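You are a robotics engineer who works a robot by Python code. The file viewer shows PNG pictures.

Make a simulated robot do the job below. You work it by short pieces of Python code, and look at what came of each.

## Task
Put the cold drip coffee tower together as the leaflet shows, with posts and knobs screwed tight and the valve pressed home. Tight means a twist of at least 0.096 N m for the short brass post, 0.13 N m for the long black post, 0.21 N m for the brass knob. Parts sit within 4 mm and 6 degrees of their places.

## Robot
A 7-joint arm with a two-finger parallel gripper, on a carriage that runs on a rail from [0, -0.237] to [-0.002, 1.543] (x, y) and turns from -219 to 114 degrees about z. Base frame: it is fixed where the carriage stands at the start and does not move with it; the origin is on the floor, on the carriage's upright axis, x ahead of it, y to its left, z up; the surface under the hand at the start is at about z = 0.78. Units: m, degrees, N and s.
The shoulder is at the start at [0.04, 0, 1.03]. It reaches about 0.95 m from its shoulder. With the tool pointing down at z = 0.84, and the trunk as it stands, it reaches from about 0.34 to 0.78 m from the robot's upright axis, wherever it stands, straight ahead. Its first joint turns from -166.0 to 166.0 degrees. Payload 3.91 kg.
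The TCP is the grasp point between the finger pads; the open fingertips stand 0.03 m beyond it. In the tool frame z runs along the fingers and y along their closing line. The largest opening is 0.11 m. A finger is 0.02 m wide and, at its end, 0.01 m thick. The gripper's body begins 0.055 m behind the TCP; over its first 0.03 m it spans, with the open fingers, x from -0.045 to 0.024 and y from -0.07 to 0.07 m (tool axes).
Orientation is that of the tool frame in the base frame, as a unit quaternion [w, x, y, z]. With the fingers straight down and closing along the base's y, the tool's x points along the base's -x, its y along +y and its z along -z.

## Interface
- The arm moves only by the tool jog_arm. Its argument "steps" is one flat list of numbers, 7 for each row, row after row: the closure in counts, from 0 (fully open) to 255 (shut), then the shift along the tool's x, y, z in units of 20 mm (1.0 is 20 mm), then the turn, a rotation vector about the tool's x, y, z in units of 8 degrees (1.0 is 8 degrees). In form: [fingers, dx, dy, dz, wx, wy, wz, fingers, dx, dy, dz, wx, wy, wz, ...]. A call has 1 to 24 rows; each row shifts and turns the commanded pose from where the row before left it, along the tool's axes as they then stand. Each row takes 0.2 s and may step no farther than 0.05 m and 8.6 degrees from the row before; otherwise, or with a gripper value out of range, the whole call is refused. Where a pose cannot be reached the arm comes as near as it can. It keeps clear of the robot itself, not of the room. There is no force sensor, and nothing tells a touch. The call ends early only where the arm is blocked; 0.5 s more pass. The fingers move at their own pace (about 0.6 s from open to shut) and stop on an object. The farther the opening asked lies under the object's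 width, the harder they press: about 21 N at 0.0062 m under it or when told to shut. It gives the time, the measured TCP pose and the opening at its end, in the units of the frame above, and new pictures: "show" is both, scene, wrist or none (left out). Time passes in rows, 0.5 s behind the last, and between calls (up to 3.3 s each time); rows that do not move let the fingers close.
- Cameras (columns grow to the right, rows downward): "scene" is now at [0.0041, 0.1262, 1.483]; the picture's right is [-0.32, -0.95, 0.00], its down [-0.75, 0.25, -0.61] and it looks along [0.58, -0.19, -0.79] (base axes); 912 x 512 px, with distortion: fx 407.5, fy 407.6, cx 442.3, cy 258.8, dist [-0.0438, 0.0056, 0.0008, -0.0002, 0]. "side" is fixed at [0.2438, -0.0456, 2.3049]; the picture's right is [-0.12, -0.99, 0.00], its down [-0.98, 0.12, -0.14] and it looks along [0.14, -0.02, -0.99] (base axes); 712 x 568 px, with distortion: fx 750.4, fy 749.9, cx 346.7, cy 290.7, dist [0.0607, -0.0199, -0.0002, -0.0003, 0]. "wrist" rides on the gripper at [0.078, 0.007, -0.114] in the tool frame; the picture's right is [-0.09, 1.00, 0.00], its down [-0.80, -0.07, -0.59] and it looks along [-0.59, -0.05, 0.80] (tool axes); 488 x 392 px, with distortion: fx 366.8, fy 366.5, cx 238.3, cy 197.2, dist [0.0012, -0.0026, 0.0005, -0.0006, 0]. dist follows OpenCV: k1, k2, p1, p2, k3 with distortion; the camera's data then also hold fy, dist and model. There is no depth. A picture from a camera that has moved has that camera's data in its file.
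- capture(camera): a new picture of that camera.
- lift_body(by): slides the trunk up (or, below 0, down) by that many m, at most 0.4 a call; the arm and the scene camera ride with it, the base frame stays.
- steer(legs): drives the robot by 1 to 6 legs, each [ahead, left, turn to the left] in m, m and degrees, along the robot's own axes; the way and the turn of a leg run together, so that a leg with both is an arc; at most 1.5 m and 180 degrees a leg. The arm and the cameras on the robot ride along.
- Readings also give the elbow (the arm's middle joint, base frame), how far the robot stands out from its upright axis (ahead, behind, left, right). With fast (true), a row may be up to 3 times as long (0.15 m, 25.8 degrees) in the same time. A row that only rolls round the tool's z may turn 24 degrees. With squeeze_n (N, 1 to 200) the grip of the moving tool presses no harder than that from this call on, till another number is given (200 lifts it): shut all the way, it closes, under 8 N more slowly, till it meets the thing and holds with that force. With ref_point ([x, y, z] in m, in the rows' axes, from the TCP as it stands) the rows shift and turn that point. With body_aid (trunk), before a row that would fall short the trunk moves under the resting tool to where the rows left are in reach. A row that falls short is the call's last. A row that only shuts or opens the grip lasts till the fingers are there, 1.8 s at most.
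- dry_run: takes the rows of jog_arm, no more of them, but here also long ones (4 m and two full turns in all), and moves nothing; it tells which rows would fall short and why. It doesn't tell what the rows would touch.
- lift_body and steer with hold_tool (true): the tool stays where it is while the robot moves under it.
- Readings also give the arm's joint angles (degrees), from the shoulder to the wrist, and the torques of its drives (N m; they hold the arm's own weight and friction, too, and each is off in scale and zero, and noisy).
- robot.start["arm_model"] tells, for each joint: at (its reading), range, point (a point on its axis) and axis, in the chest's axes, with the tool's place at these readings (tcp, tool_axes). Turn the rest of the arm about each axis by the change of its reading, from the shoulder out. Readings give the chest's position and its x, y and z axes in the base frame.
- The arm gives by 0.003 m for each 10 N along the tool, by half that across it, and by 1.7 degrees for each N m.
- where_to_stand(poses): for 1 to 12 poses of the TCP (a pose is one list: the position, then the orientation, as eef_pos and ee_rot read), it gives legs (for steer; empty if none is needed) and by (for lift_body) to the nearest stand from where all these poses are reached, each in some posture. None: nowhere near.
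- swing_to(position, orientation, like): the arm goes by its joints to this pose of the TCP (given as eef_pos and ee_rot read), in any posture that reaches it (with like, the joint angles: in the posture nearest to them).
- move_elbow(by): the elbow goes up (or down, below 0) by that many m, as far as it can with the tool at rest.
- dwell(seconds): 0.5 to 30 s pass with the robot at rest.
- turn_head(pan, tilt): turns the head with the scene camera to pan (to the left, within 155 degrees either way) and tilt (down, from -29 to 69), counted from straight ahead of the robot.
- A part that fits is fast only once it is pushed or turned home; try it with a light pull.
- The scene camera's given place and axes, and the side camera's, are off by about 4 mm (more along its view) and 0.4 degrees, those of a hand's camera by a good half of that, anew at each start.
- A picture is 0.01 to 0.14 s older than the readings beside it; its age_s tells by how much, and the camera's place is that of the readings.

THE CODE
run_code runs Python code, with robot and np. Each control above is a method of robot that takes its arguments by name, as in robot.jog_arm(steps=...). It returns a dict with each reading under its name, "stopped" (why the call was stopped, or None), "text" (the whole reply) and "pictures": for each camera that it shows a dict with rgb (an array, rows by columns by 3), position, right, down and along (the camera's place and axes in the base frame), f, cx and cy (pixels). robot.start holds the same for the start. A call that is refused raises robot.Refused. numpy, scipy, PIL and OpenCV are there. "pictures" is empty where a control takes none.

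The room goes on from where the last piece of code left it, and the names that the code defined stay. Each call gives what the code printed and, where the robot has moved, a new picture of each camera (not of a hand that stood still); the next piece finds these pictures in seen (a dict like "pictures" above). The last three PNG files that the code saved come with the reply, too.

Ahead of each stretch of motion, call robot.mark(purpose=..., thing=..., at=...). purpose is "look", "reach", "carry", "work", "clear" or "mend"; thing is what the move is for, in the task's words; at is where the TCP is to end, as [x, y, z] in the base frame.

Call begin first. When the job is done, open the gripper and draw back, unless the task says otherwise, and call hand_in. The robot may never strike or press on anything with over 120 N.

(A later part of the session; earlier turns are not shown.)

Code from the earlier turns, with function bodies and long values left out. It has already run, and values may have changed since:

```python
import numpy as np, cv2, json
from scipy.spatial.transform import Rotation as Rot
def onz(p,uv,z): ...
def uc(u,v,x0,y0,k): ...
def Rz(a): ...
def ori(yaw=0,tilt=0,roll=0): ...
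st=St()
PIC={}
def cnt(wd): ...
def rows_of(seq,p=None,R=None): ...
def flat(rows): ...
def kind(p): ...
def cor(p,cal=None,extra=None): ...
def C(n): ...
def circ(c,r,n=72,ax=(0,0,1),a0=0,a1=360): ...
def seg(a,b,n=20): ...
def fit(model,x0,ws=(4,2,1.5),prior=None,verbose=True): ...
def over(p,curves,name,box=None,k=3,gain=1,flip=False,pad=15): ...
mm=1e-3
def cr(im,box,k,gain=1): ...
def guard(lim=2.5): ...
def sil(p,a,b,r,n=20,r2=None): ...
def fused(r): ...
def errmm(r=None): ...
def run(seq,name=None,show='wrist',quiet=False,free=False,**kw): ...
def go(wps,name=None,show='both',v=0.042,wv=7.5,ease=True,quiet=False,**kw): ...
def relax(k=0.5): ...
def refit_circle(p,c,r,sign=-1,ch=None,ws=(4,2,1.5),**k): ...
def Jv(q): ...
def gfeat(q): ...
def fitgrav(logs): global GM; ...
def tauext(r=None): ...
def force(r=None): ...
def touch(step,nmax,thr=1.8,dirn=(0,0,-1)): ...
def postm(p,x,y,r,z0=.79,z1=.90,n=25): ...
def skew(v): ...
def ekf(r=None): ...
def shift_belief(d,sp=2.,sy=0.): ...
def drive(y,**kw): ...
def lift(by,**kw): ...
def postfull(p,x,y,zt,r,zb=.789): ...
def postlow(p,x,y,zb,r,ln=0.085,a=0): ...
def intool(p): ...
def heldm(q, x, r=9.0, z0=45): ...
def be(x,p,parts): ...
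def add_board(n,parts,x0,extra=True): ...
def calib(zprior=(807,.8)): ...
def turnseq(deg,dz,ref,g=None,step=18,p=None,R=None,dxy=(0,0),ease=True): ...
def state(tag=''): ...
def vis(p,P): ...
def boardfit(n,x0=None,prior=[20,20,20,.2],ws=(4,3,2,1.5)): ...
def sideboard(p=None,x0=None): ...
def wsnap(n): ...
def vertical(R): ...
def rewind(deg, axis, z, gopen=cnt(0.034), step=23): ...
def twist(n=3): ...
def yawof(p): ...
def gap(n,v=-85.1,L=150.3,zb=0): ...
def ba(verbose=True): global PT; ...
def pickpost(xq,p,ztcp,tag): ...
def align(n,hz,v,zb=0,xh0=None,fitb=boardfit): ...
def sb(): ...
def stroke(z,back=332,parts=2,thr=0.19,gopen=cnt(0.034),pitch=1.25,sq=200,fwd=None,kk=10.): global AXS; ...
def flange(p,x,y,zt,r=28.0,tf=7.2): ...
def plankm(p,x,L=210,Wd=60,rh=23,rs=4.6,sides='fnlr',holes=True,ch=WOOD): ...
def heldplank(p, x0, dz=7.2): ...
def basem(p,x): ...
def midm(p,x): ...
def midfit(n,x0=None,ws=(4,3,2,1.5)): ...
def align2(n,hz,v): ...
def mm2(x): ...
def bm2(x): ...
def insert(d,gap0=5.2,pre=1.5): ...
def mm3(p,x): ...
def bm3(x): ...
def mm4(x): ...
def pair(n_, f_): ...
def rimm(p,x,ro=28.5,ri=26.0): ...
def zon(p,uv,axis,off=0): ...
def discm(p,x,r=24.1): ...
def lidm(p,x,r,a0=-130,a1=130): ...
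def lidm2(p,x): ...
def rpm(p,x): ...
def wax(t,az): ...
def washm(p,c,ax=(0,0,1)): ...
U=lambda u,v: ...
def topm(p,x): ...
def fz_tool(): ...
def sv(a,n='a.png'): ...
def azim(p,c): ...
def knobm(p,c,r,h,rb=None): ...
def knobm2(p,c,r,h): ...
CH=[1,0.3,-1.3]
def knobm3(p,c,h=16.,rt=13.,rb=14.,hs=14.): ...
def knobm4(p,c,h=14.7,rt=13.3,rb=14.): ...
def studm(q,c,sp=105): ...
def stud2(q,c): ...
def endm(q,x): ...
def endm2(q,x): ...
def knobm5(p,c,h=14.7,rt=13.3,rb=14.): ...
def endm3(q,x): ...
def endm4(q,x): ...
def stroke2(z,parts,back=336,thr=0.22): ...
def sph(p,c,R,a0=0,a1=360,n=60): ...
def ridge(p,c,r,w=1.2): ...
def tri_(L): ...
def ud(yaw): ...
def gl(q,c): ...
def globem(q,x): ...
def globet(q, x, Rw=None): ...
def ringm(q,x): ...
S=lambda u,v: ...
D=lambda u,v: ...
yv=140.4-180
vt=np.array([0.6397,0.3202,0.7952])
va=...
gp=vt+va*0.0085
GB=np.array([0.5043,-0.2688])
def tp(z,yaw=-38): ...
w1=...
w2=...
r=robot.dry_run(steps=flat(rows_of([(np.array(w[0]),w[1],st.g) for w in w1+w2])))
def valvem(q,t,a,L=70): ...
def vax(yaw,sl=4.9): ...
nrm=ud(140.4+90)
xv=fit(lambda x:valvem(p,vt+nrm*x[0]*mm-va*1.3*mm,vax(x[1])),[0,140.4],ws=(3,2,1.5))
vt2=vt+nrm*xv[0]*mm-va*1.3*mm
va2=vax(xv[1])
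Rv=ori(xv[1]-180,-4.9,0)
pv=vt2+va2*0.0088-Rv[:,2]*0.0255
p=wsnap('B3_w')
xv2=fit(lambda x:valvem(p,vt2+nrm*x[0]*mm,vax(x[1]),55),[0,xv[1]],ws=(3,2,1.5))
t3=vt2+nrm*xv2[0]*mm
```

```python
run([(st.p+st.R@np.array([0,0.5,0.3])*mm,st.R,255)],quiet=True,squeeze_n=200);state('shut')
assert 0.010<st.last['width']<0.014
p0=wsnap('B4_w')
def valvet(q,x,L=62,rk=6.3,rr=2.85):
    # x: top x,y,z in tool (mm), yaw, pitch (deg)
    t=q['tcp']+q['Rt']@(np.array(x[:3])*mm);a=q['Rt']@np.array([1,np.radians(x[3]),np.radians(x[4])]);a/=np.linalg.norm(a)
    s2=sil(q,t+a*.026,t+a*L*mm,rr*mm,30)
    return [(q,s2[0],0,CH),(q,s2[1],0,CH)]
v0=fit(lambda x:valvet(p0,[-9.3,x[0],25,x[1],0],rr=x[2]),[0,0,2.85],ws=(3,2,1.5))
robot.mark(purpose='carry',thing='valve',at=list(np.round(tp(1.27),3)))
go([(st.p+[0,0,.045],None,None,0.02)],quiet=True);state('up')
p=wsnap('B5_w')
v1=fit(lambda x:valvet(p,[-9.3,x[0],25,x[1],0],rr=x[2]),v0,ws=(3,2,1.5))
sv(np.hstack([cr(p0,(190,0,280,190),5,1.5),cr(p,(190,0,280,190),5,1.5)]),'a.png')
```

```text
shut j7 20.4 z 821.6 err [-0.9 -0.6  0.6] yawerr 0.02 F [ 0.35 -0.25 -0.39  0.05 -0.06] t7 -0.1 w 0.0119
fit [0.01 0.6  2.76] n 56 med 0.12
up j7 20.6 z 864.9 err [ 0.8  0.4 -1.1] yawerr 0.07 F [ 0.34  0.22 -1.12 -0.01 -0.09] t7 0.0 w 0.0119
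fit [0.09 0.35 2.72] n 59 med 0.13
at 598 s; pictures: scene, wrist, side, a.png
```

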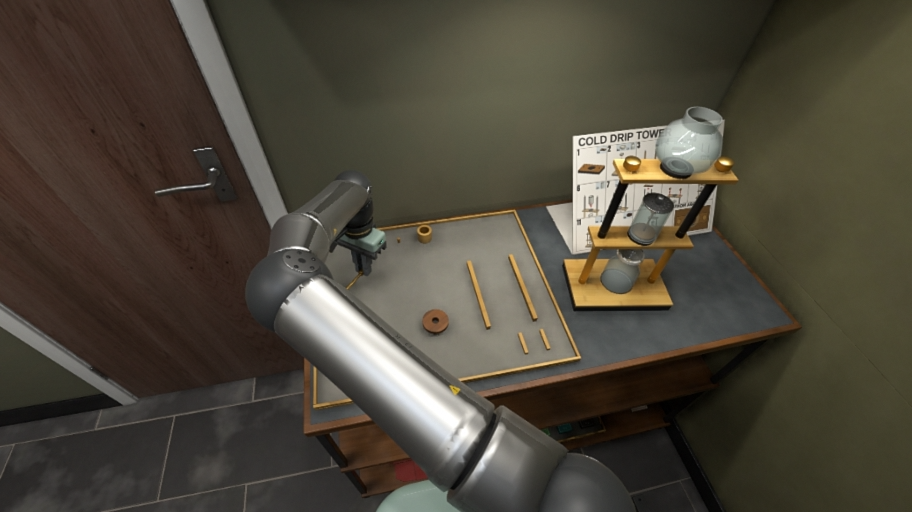

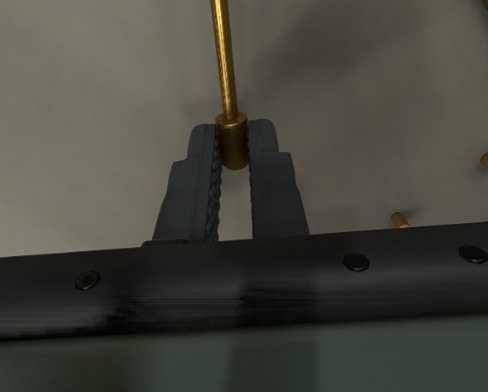

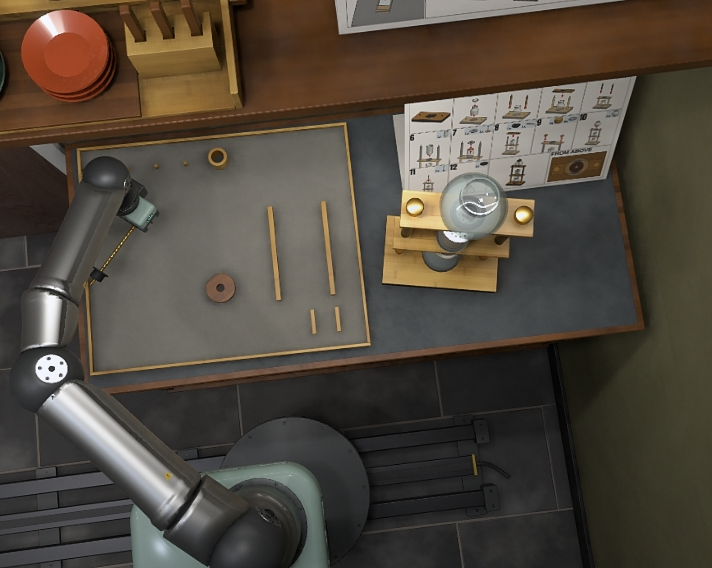

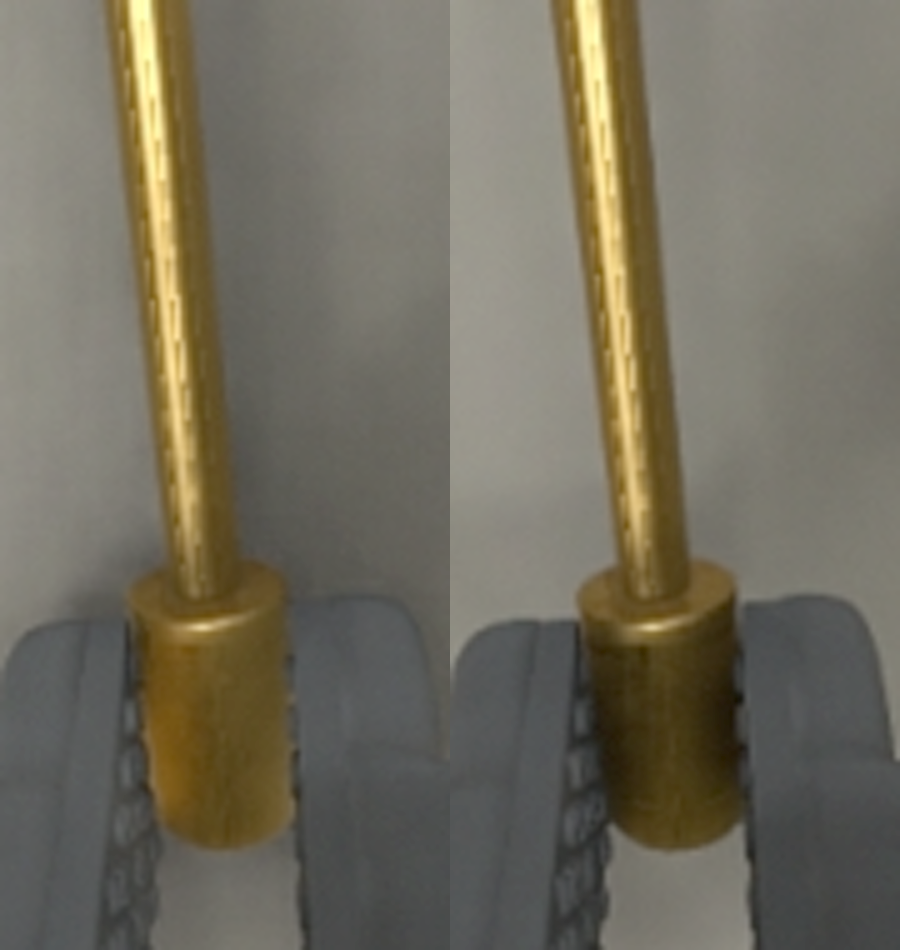

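```python
wps=[(np.array([0.61,0.26,1.0]),ori(-32,35,0),None),(np.array([0.56,0.13,1.2]),ori(-27,78,0),None),(np.array([0.495,-0.08,1.425]),ori(-31,90,0),None),(tp(1.428),ori(-38,90,0),None,0.028)]
go(wps,v=0.038,wv=7);ekf();p=wsnap('B6_w')
v2=fit(lambda x:valvet(p,[-9.3,x[0],25,x[1],0],rr=x[2]),v1,ws=(3,2,1.5))
sc=robot.capture(camera='scene')['pictures']['scene'];sd=robot.capture(camera='side')['pictures']['side']
PIC['B6_s']=sc;PIC['B6_d']=sd;s_,d_=C('B6_s'),C('B6_d')
def vcurves(q,t,a):
    return [circ(t+a*.131,.0175,30,ax=a),circ(t+a*.149,.012,24,ax=a),seg(t,t+a*.164,40),circ(np.r_[GB,1.2516],.0265,40)]
t=p['tcp']+p['Rt']@np.array([-9.3,0.1,25.2])*mm;a=p['Rt']@np.array([1,0.005,0])
over(s_,vcurves(s_,t,a),'a.png',(660,0,790,180),5,1.2);over(d_,vcurves(d_,t,a),'b.png',(430,150,540,260),8,1.2)
```

```text
t 605.0 pos [ 484.  -251.7 1427.1] err [-0.4  1.6 -0.9] rot [ 0.01 -0.03 -0.09] w 0.0119 q [-27.7, 51.3, -112.1, 111.4, 134.6, 54.5, -86.8] tau [-0.56, -11.19, -8.29, -6.82, 1.06, -0.2, 0.02]
fit [-0.07  0.27  2.94] n 60 med 0.13
a.png box (660, 0, 790, 180) k 5
b.png box (430, 150, 540, 260) k 8
at 605 s; pictures: scene, wrist, side, a.png, b.png
```

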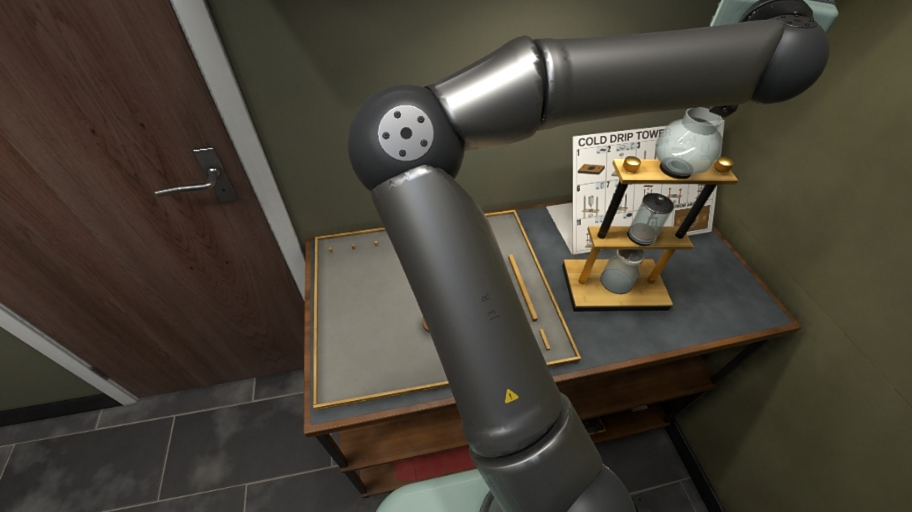

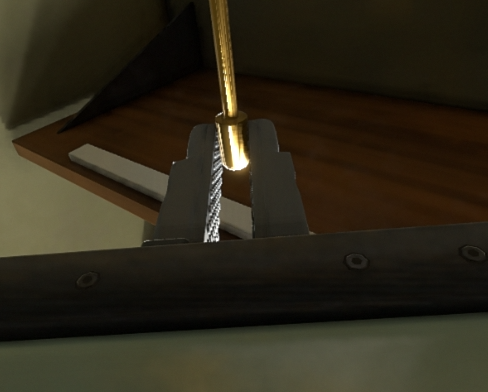

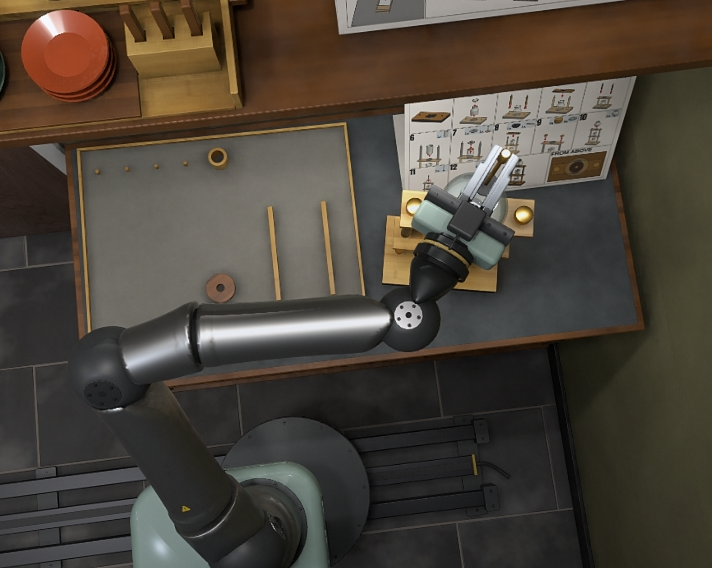

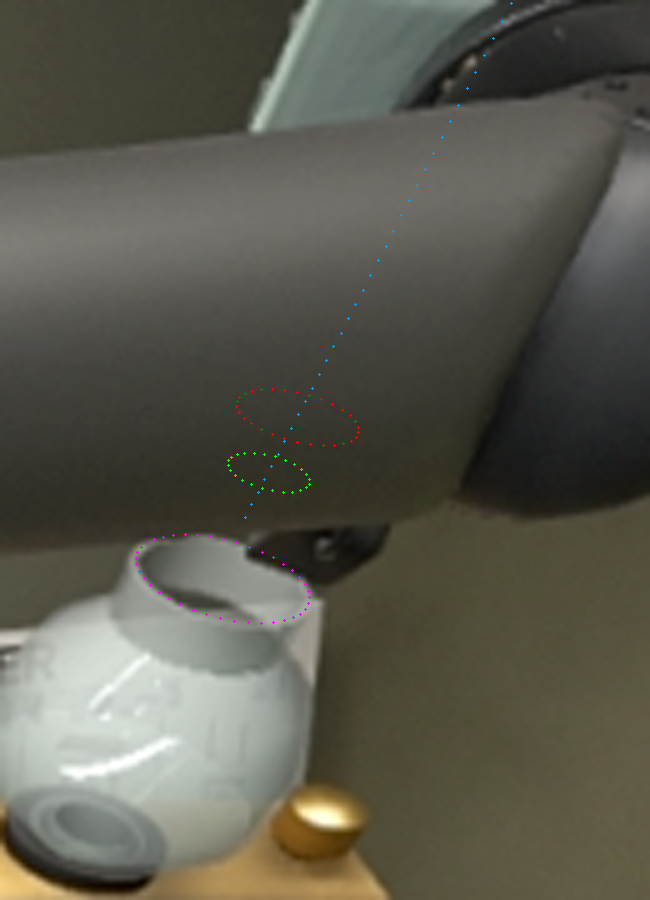

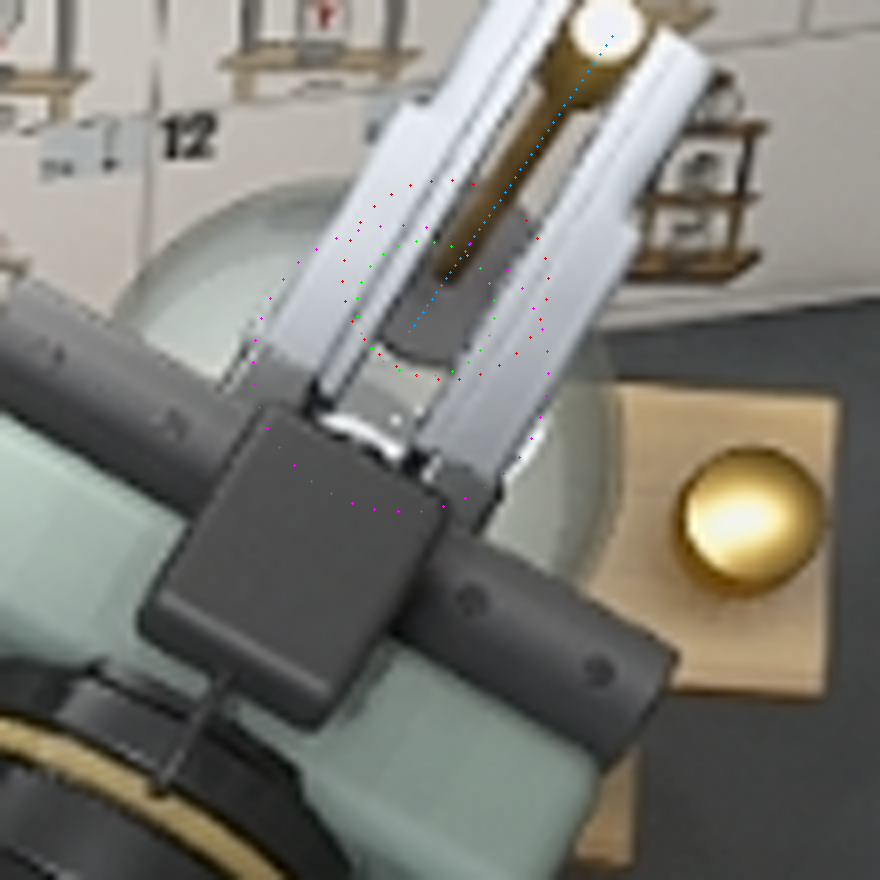

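```python
az=np.degrees(np.arctan2(*(d_['position'][:2]-GB)[::-1]));print(az)
def flm(q,c,r): return [(q,circ(c,r*mm,14,a0=142-22,a1=142+26),0),(q,circ(c,r*mm,10,a0=-38-26,a1=-38+10),0)]
zf=(t+a*.131)[2];zt=t[2]
xf=fit(lambda x:flm(d_,np.r_[x[:2]*mm,zf],x[2]),[505,-269,17],ws=(2.5,1.5))
xk_=fit(lambda x:[(d_,circ(np.r_[x[:2]*mm,zt],x[2]*mm,30),0)],[505,-268,5.2],ws=(2,1.2))
rod=onz(d_,uc(449,271,430,150,8),zf);print('rod in flange',rod*1e3,'pred',(t+a*.131)*1e3,'top pred',t*1e3)
# rim and knobs with the same camera, for its bias here
q=cor(robot.capture(camera='side')['pictures']['side']) if False else d_
xkn=fit(lambda x:[(d_,circ(np.r_[x*mm,1.157],.0138,30),0)],[488.3,-352.3],ws=(2,1.2))
over(d_,[m[1] for m in flm(d_,np.r_[xf[:2]*mm,zf],xf[2])]+[circ(np.r_[xk_[:2]*mm,zt],xk_[2]*mm,30)],'b.png',(465,140,525,210),14,1.3)
```

```text
139.3845725925277
fit [ 506.92 -267.42   17.55] n 22 med 0.07
fit [ 506.16 -266.99    5.04] n 30 med 0.09
rod in flange [ 506.7393 -267.8684 1305.3444] pred [ 505.3519 -266.9661 1305.3444] top pred [ 504.8177 -267.4773 1436.344 ]
fit [ 490.62 -353.99] n 28 med 0.27
b.png box (465, 140, 525, 210) k 14
at 605 s; pictures: b.png
```

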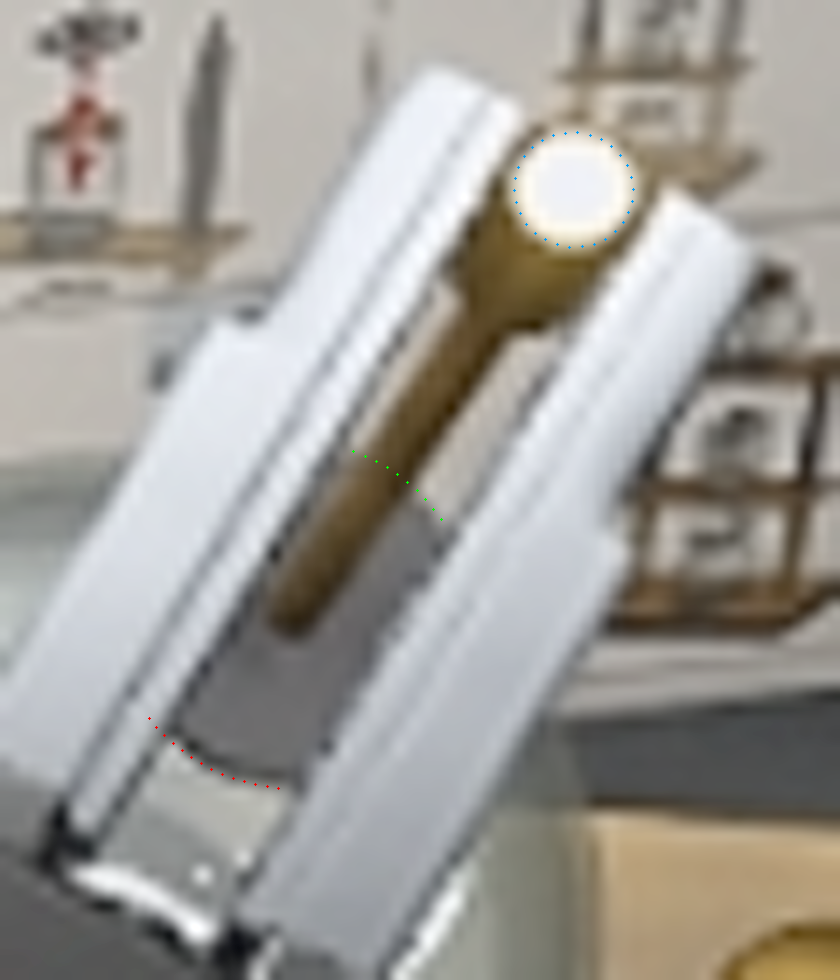

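```python
d=np.r_[GB-np.array([0.5052,-0.2681]),0];print(d,st.p,p['tcp'])
b=st.p+d+np.r_[(p['tcp']-st.p)[:2]*0.3,0]
go([(np.r_[b[:2],1.385],None,None,0.015)],quiet=True);f=state('neck')
assert abs(f[2])<3 and np.abs(errmm()).max()<2.5
go([(np.r_[b[:2],1.292],None,None,0.025)],quiet=True);f=state('low');ekf()
p=wsnap('B7_w')
sc=robot.capture(camera='scene')['pictures']['scene'];sd=robot.capture(camera='side')['pictures']['side']
PIC['B7_s']=sc;PIC['B7_d']=sd;s_,d_=C('B7_s'),C('B7_d')
t=p['tcp']+p['Rt']@np.array([-9.3,0.0,25.2])*mm;a=p['Rt']@np.array([1,0.003,0.005]);print(t*1e3,(t+a*.149)*1e3)
over(p,[circ(np.r_[GB,1.2516],.025,60),circ(np.r_[GB,1.2516],.028,60)],'a.png',(110,0,350,190),4,1.0);over(d_,vcurves(d_,t,a)+[circ(np.r_[GB,1.145],.0128,30)],'b.png',(430,160,520,250),10,1.2)
```

```text
[-0.0009 -0.0007  0.    ] [ 0.4842 -0.2523  1.4274] [ 0.4849 -0.252   1.427 ]
neck j7 -91.3 z 1385.1 err [0.1 0.9 0.1] yawerr -0.09 F [ 0.21  2.27 -0.41  0.14  0.18] t7 0.0 w 0.0119
low j7 -98.8 z 1291.8 err [ 0.1  1.4 -0.2] yawerr -0.07 F [1.68 0.56 0.   0.12 0.24] t7 -0.04 w 0.0118
[ 503.2845 -267.85   1301.308 ] [ 504.1492 -268.302  1152.3087]
a.png box (110, 0, 350, 190) k 4
b.png box (430, 160, 520, 250) k 10
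at 608 s; pictures: scene, wrist, side, a.png, b.png
```

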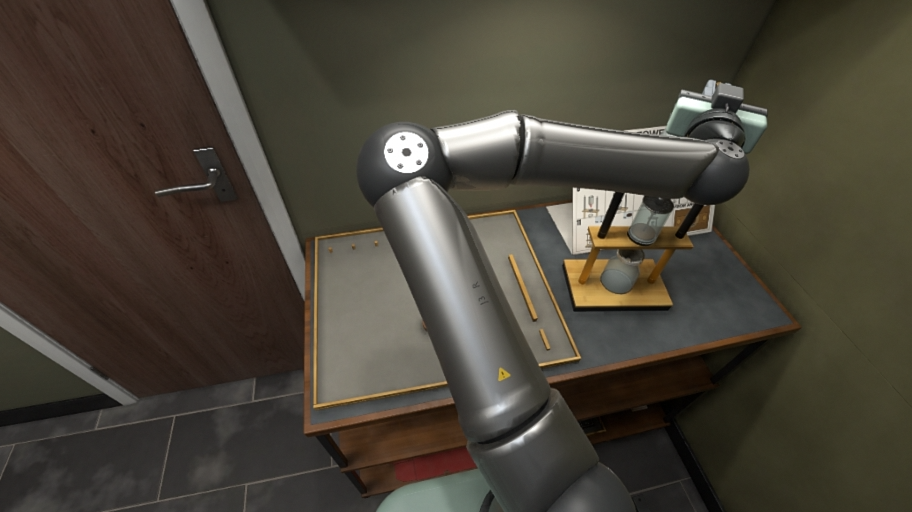

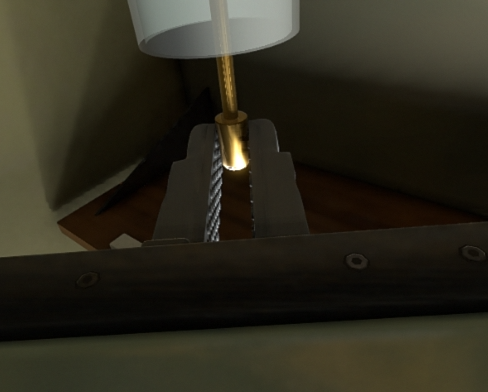

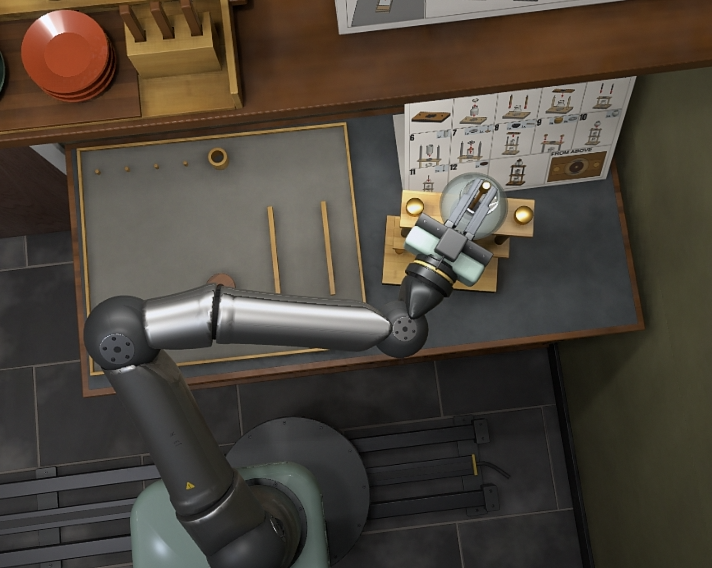

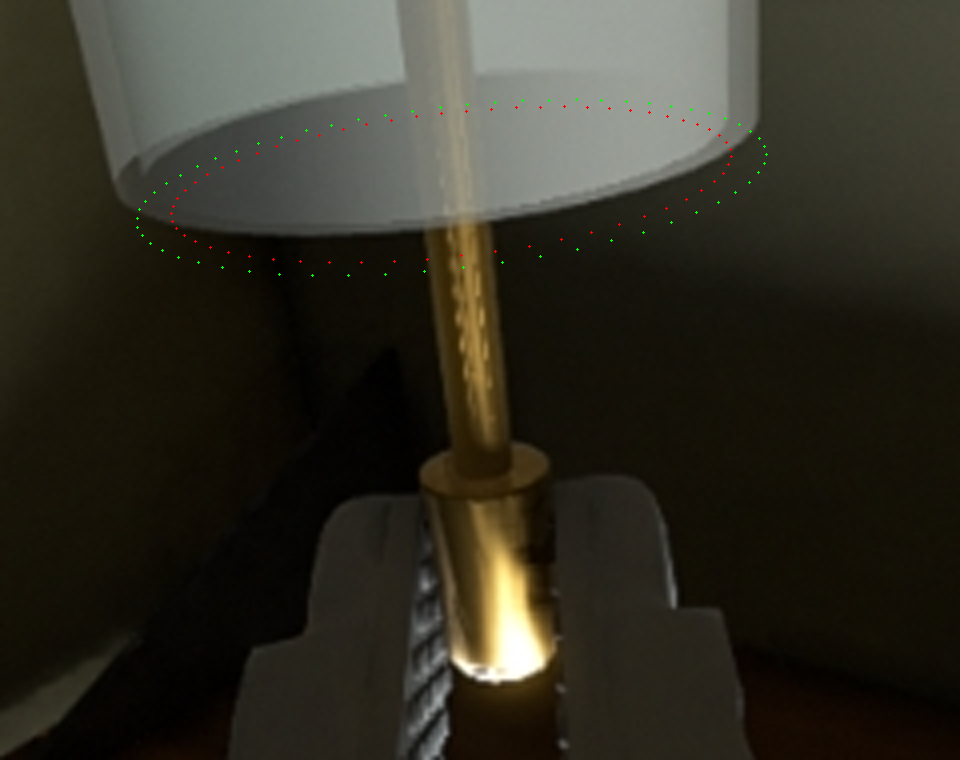

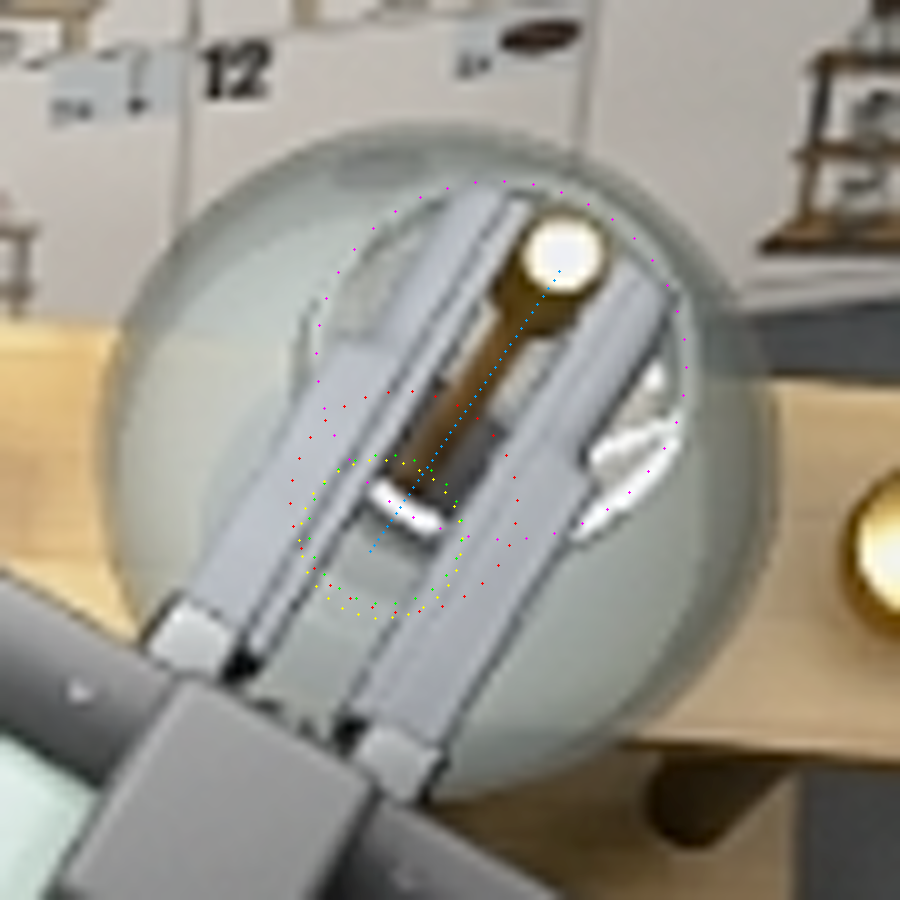

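```python
def neckm(q,x,r=28.):
    c=np.array(x[:3])*mm;s=sil(q,c-[0,0,.002],c-[0,0,.011],r*mm,12)
    return [(q,s[0],0),(q,s[1],0),(q,circ(c,r*mm,40,a0=-38-75,a1=-38+75),0),(q,circ(c,r*mm,20,a0=142+5,a1=142+70),0)]
xn=fit(lambda x:neckm(p,x),[505.2,-267.7,1248.2],ws=(4,2,1.5))
print('in tool',p['Rt'].T@(xn*mm-p['tcp'])*1e3, p['tcp'])
over(p,[m[1] for m in neckm(p,xn)]+[circ(xn*mm,.025,60)],'a.png',(110,0,350,190),4,1.3)
v3=fit(lambda x:valvet(p,[-9.3,x[0],25,x[1],0],rr=x[2],L=40),v2,ws=(2,1.5))
xk_=fit(lambda x:[(d_,circ(np.r_[x[:2]*mm,t[2]],x[2]*mm,30),0)],[505.5,-268,5.0],ws=(2,1.2))
xr_=fit(lambda x:[(d_,circ(np.r_[x[:2],1250]*mm,(26.5+s*1.3)*mm,24,a0=a0,a1=a1),-s) for s in (1,-1) for a0,a1 in ((5,95),(-120,-75))],[505.5,-268],ws=(2,1.2))
xs_=fit(lambda x:[(d_,sph(d_,np.r_[x[:2],1191],51.4,a0,a1,30),0) for a0,a1 in ((0,125),(235,360))],[505.5,-268],ws=(2,1.2))
```

```text
fit [ 507.31 -270.6  1249.39] n 58 med 0.3
in tool [42.6272  0.4255 29.9908] [ 0.4835 -0.2523  1.292 ]
a.png box (110, 0, 350, 190) k 4
fit [ 0.22 -0.29  2.83] n 59 med 0.11
fit [ 505.51 -268.65    4.92] n 30 med 0.08
fit [ 505.39 -269.71] n 88 med 0.14
fit [ 504.37 -269.  ] n 58 med 0.3
at 608 s; pictures: a.png
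```

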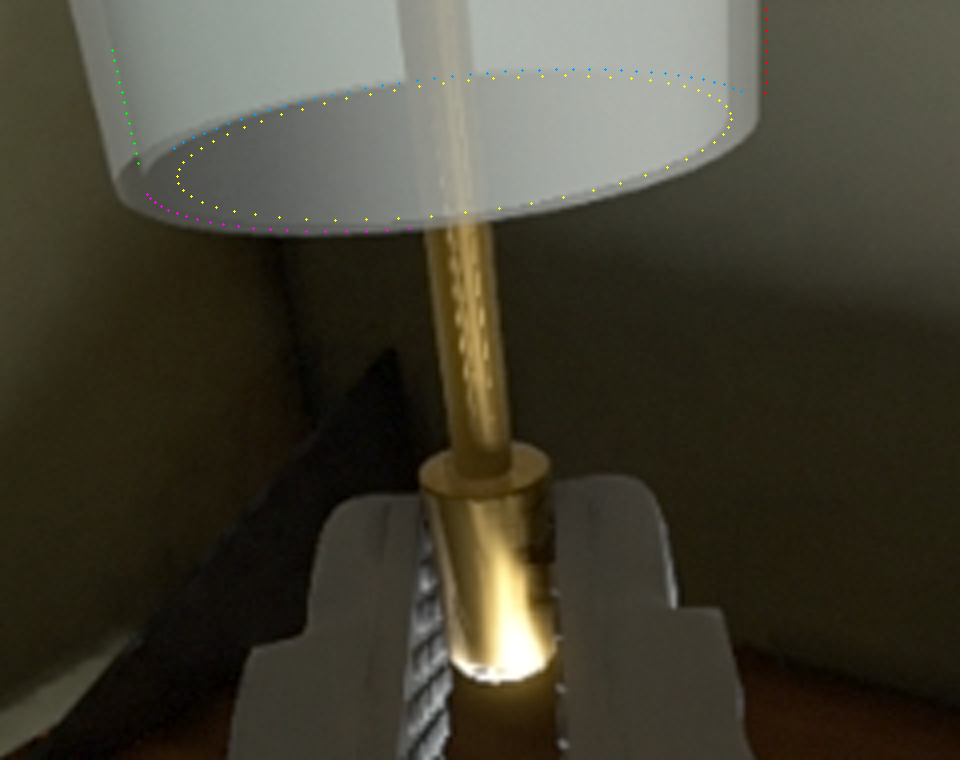

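```python
def neckm(q,x,r=28.2):
    c=np.array(x[:3])*mm;s=sil(q,c-[0,0,.002],c-[0,0,.009],r*mm,16)
    return [(q,s[0],0),(q,s[1],0),(q,circ(c,r*mm,40,a0=142-65,a1=142+65),0)]
c0=(p['tcp']+p['Rt']@np.array([43.2,-0.9,22.5])*mm)*1e3
xn=fit(lambda x:neckm(p,x),c0,ws=(3,2,1.5))
print('in tool',p['Rt'].T@(xn*mm-p['tcp'])*1e3, p['tcp'])
over(p,[m[1] for m in neckm(p,xn)]+[circ(xn*mm,.025,60)],'a.png',(110,0,350,190),4,1.3)
```

```text
fit [ 503.67 -269.5  1248.45] n 70 med 0.04
in tool [43.5658 -0.9571 26.4482] [ 0.4835 -0.2523  1.292 ]
a.png box (110, 0, 350, 190) k 4
at 608 s; pictures: a.png
```

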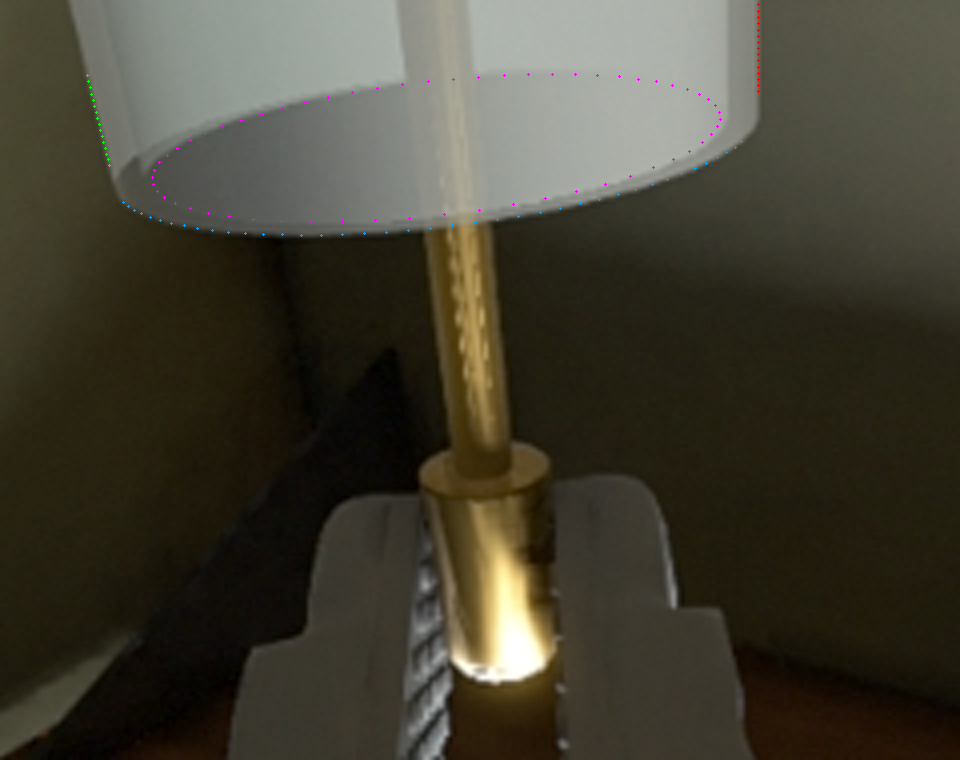

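```python
b=st.p+np.array([0.3,-1.2,0])*mm
go([(np.r_[b[:2],1.284],)],v=0.005,quiet=True);f=state('mouth')
if f[2]<2.5: print(touch(3.0,7,thr=3.0))
p=wsnap('B8_w');sv(cr(p,(110,0,350,190),4,1.3),'a.png')
def rimfit(p,guess):
    xn=fit(lambda x:neckm(p,x),guess,ws=(4,2,1.5),verbose=False);return xn,p['Rt'].T@(xn*mm-p['tcp'])*1e3
print(rimfit(p,xn),p['tcp'])
```

```text
mouth j7 -99.2 z 1284.1 err [-0.1  0.3  0.1] yawerr -0.19 F [ 1.69 -2.2  -0.02  0.28  0.36] t7 0.0 w 0.0119
  z cmd 1281.0 err [-0.5  0.1  0.4] F [-0.89  1.18 -2.52 -0.06 -0.09  0.01]
  z cmd 1278.0 err [-0.4 -0.6 -0.1] F [ 1.9  -2.15 -0.69  0.23  0.3   0.05]
  z cmd 1275.0 err [-1.7  0.2  2.1] F [ 0.64  0.4   2.53 -0.03 -0.   -0.08]
  z cmd 1272.0 err [-1.1 -0.1  5.3] F [ 1.11  1.45  8.59 -0.03  0.08 -0.32]
True
(array([ 504.3884, -269.6672, 1249.581 ]), array([27.2983,  0.1047, 26.3479])) [ 0.4834 -0.2533  1.2766]
at 611 s; pictures: scene, wrist, side, a.png
```

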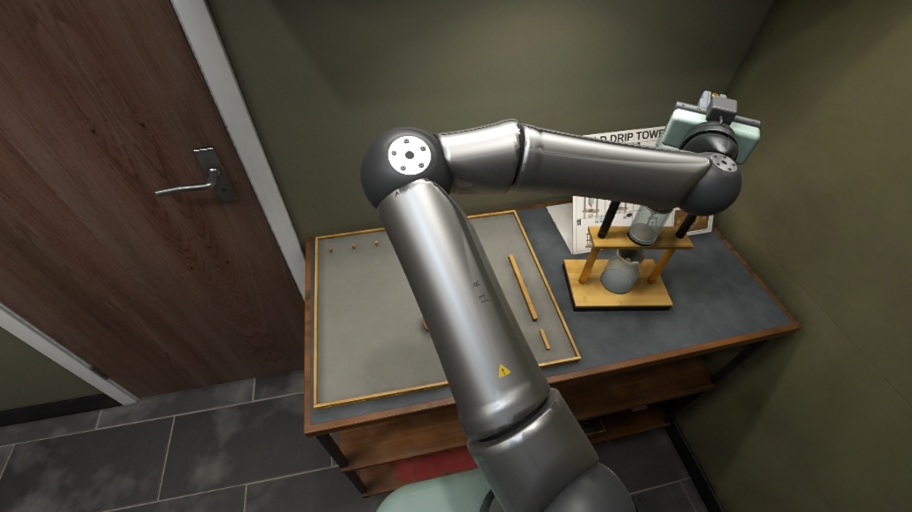

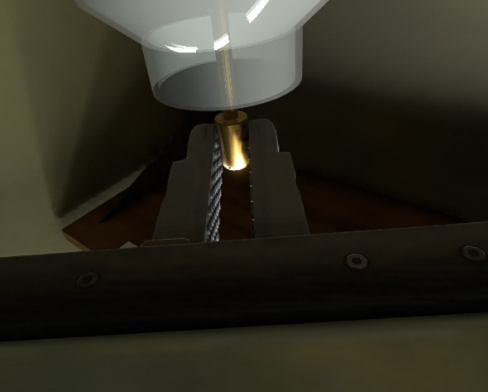

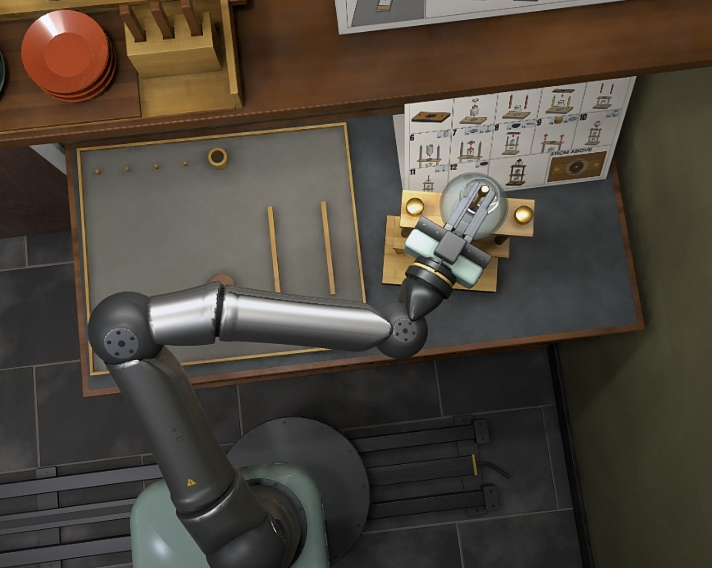

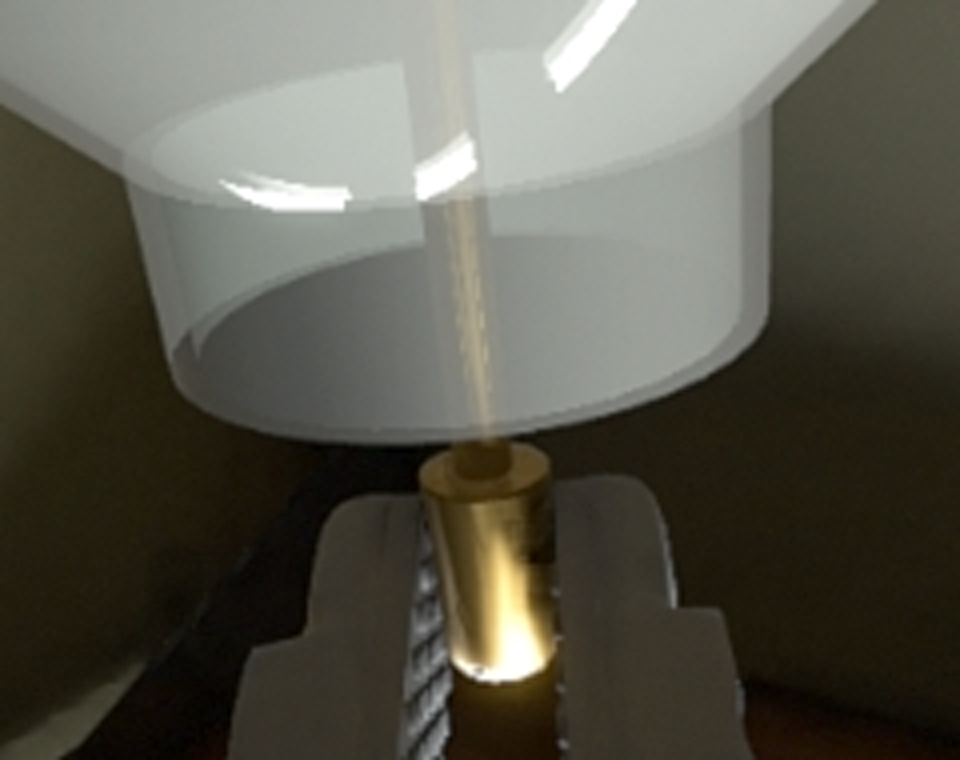

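```python
q1,q2=C('Z15_w'),C('Y8_s')
c=tri_([(q1,uc(490,290,50,115,9)),(q2,uc(410,610,442,195,14))]);print(c*1e3)
def borem(q,x,r): return [(q,circ(np.r_[707.2,44.4,x]*mm,r*mm,30),0)]
for q in (q1,q2,C('Z3_w'),C('Y5_w')):
    fit(lambda x:borem(q,x[0],x[1]),[c[2]*1e3,13],ws=(2,1.2))
q=C('A4_w');
over(q1,[circ(np.r_[707.2,44.4,z]*mm,r*mm,30) for z,r in ((c[2]*1e3,12.8),(c[2]*1e3,17.5),(789,17.5))],'a.png',(80,118,135,170),14,1.6)
sv(np.hstack([cr(PIC['A8_s'],(645,100,735,190),8,1.0),cr(PIC['B6_s'],(645,100,735,190),8,1.0)]),'b.png')
```

```text
[706.3222  44.8746 816.1029]
fit [816.87  12.82] n 30 med 0.16
fit [815.33  12.82] n 24 med 0.14
fit [814.09  12.59] n 28 med 0.41
fit [817.15  12.41] n 27 med 0.66
a.png box (80, 118, 135, 170) k 14
at 611 s; pictures: a.png, b.png
```

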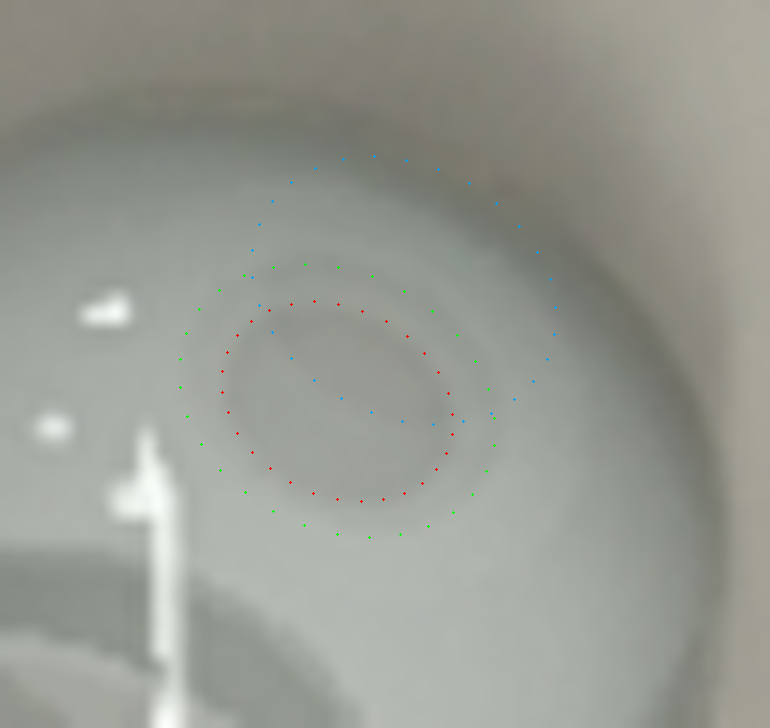

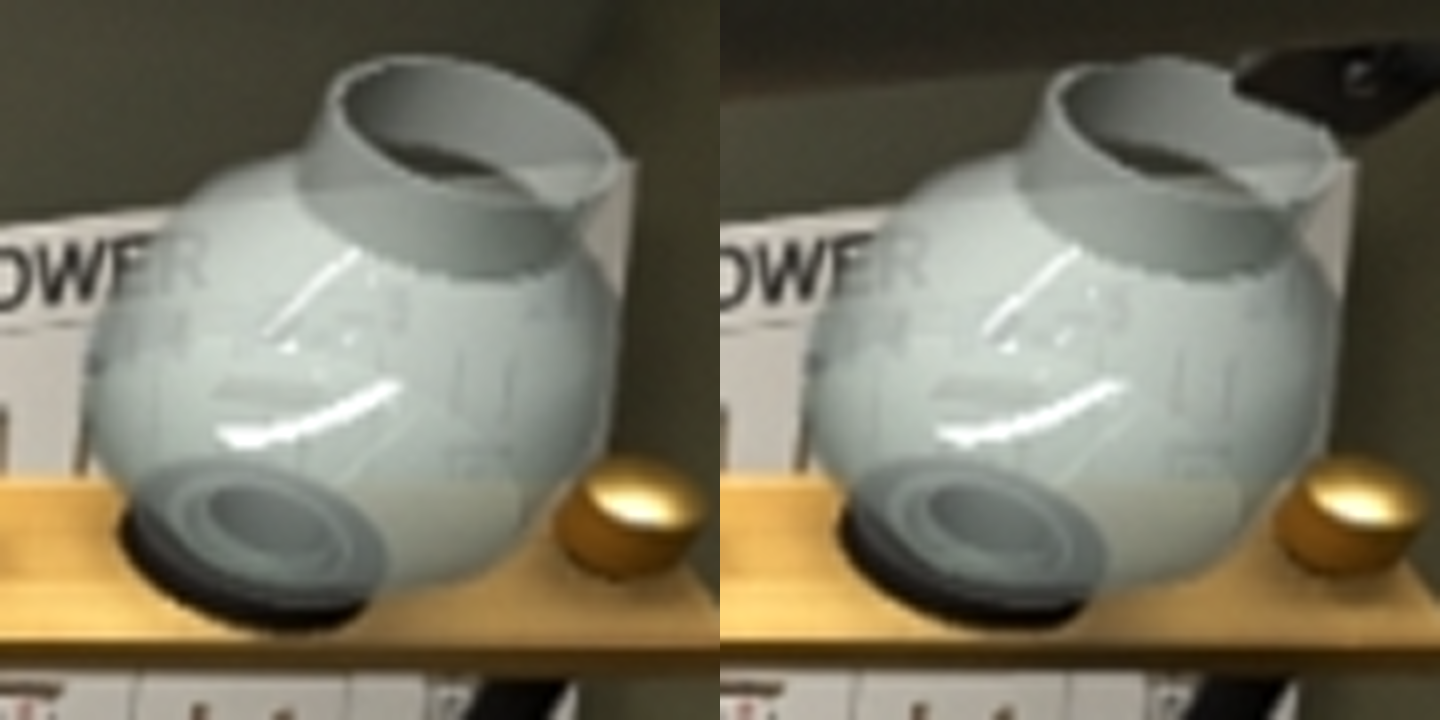

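```python
robot.mark(purpose='work',thing='valve',at=[0.483,-0.253,1.274])
def vstate(tag):
    r=st.last;P,Rm=fused(r);q=wsnap('tmp_w');xn_,it=rimfit(q,xn+[0,0,1])
    top=fit(lambda x:[(q,circ(q['tcp']+q['Rt']@np.array([x[0],0.1,25.2])*mm,.0062,16,ax=q['Rt'][:,0]),0)],[11.5],ws=(2,1.5),verbose=False)
    print(tag,'cmd',round(st.p[2]*1e3,1),'z',round(P[2]*1e3,1),'err',errmm().round(1),'rot',np.degrees(Rot.from_matrix(st.R.T@Rm).as_rotvec()).round(2),'F',force()[:3].round(1),'rim',xn_.round(1),'in tool',it.round(2),'knob base',top.round(2),'gap',(it[0]-top).round(2))
    return q
q=vstate('now')
for i in range(2):
    run([(st.p+[0,0,-.0025],st.R,st.g)],quiet=True);q=vstate('press')
sv(cr(q,(110,0,350,190),4,1.3),'a.png')
```

```text
now cmd 1272.0 z 1277.3 err [-1.1 -0.1  5.3] rot [ 0.1  -0.47  0.01] F [1.1 1.5 8.6] rim [ 504.4 -269.7 1249.6] in tool [27.3   0.1  26.34] knob base [12.32] gap [14.97]
press cmd 1269.5 z 1277.0 err [-1.4 -0.1  7.5] rot [ 0.14 -1.02 -0.  ] F [ 3.1  0.7 14.4] rim [ 504.3 -269.7 1249.8] in tool [27.3   0.1  25.95] knob base [12.18] gap [15.12]
press cmd 1267.0 z 1276.2 err [-1.   0.2  9.2] rot [ 0.05 -1.4   0.  ] F [ 2.2 -0.6 17.9] rim [ 503.9 -269.8 1249. ] in tool [27.24  0.04 25.92] knob base [12.14] gap [15.1]
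at 612 s; pictures: scene, wrist, side, a.png
```

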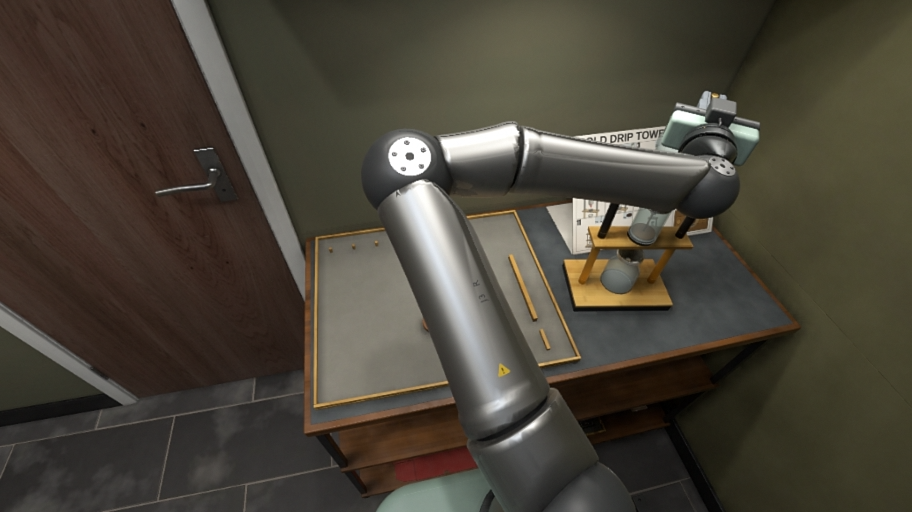

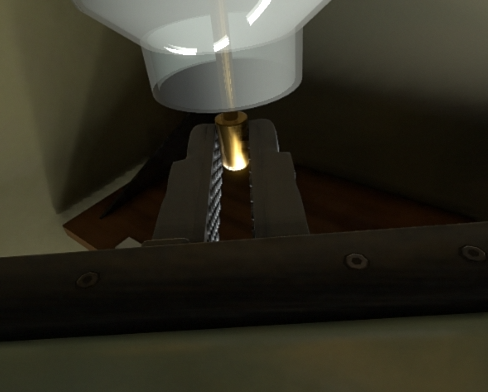

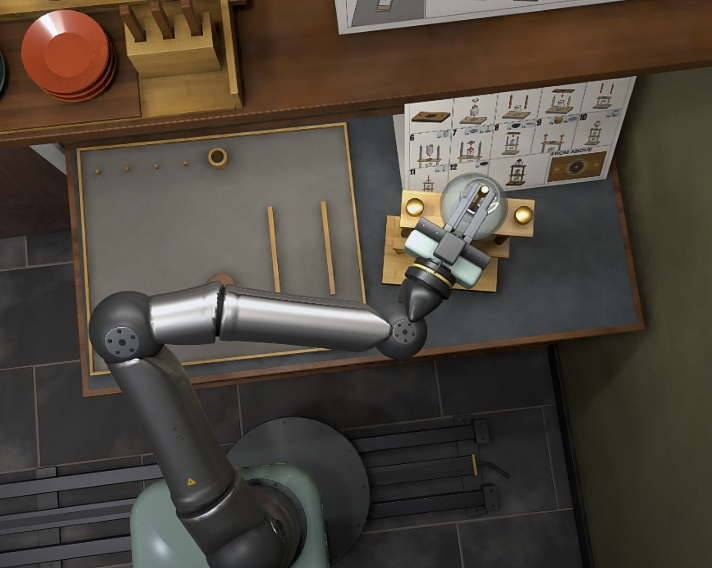

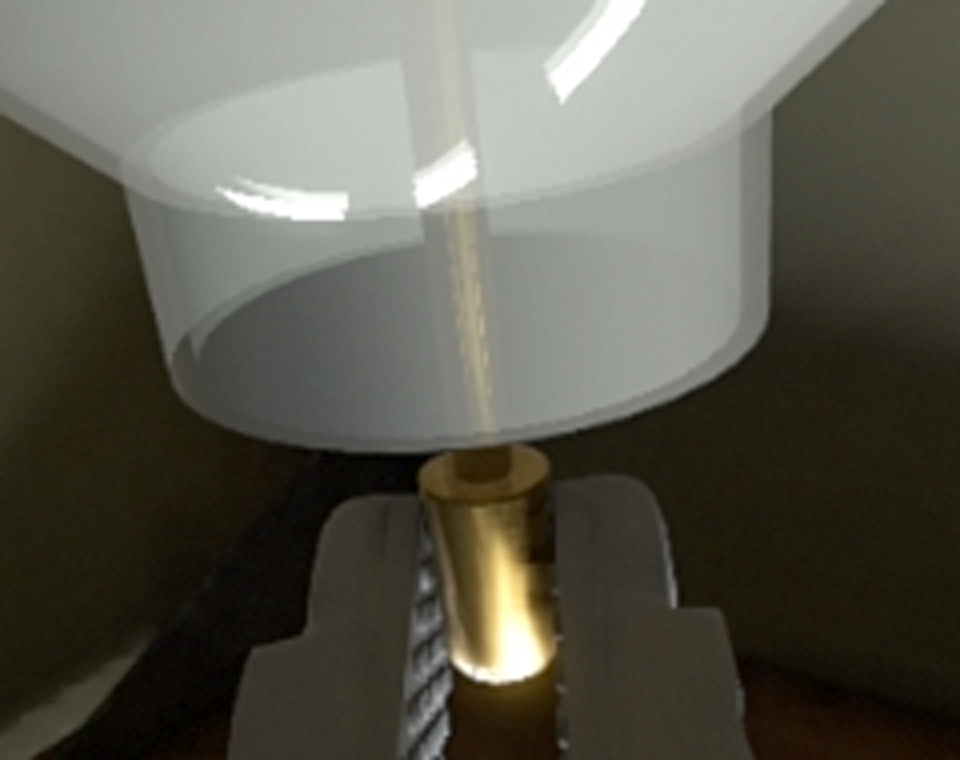

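```python
go([(np.r_[st.p[:2],1.2795],)],v=0.005,quiet=True);q=vstate('pull')
sv(cr(q,(110,0,350,190),4,1.3),'a.png')
```

```text
pull cmd 1279.5 z 1279.8 err [ 0.6 -1.5  0.3] rot [ 0.06  0.07 -0.02] F [ 0.1 -1.6 -3.6] rim [ 504.6 -271.  1251.5] in tool [27.76 -0.02 25.96] knob base [12.3] gap [15.46]
at 613 s; pictures: scene, wrist, side, a.png
```

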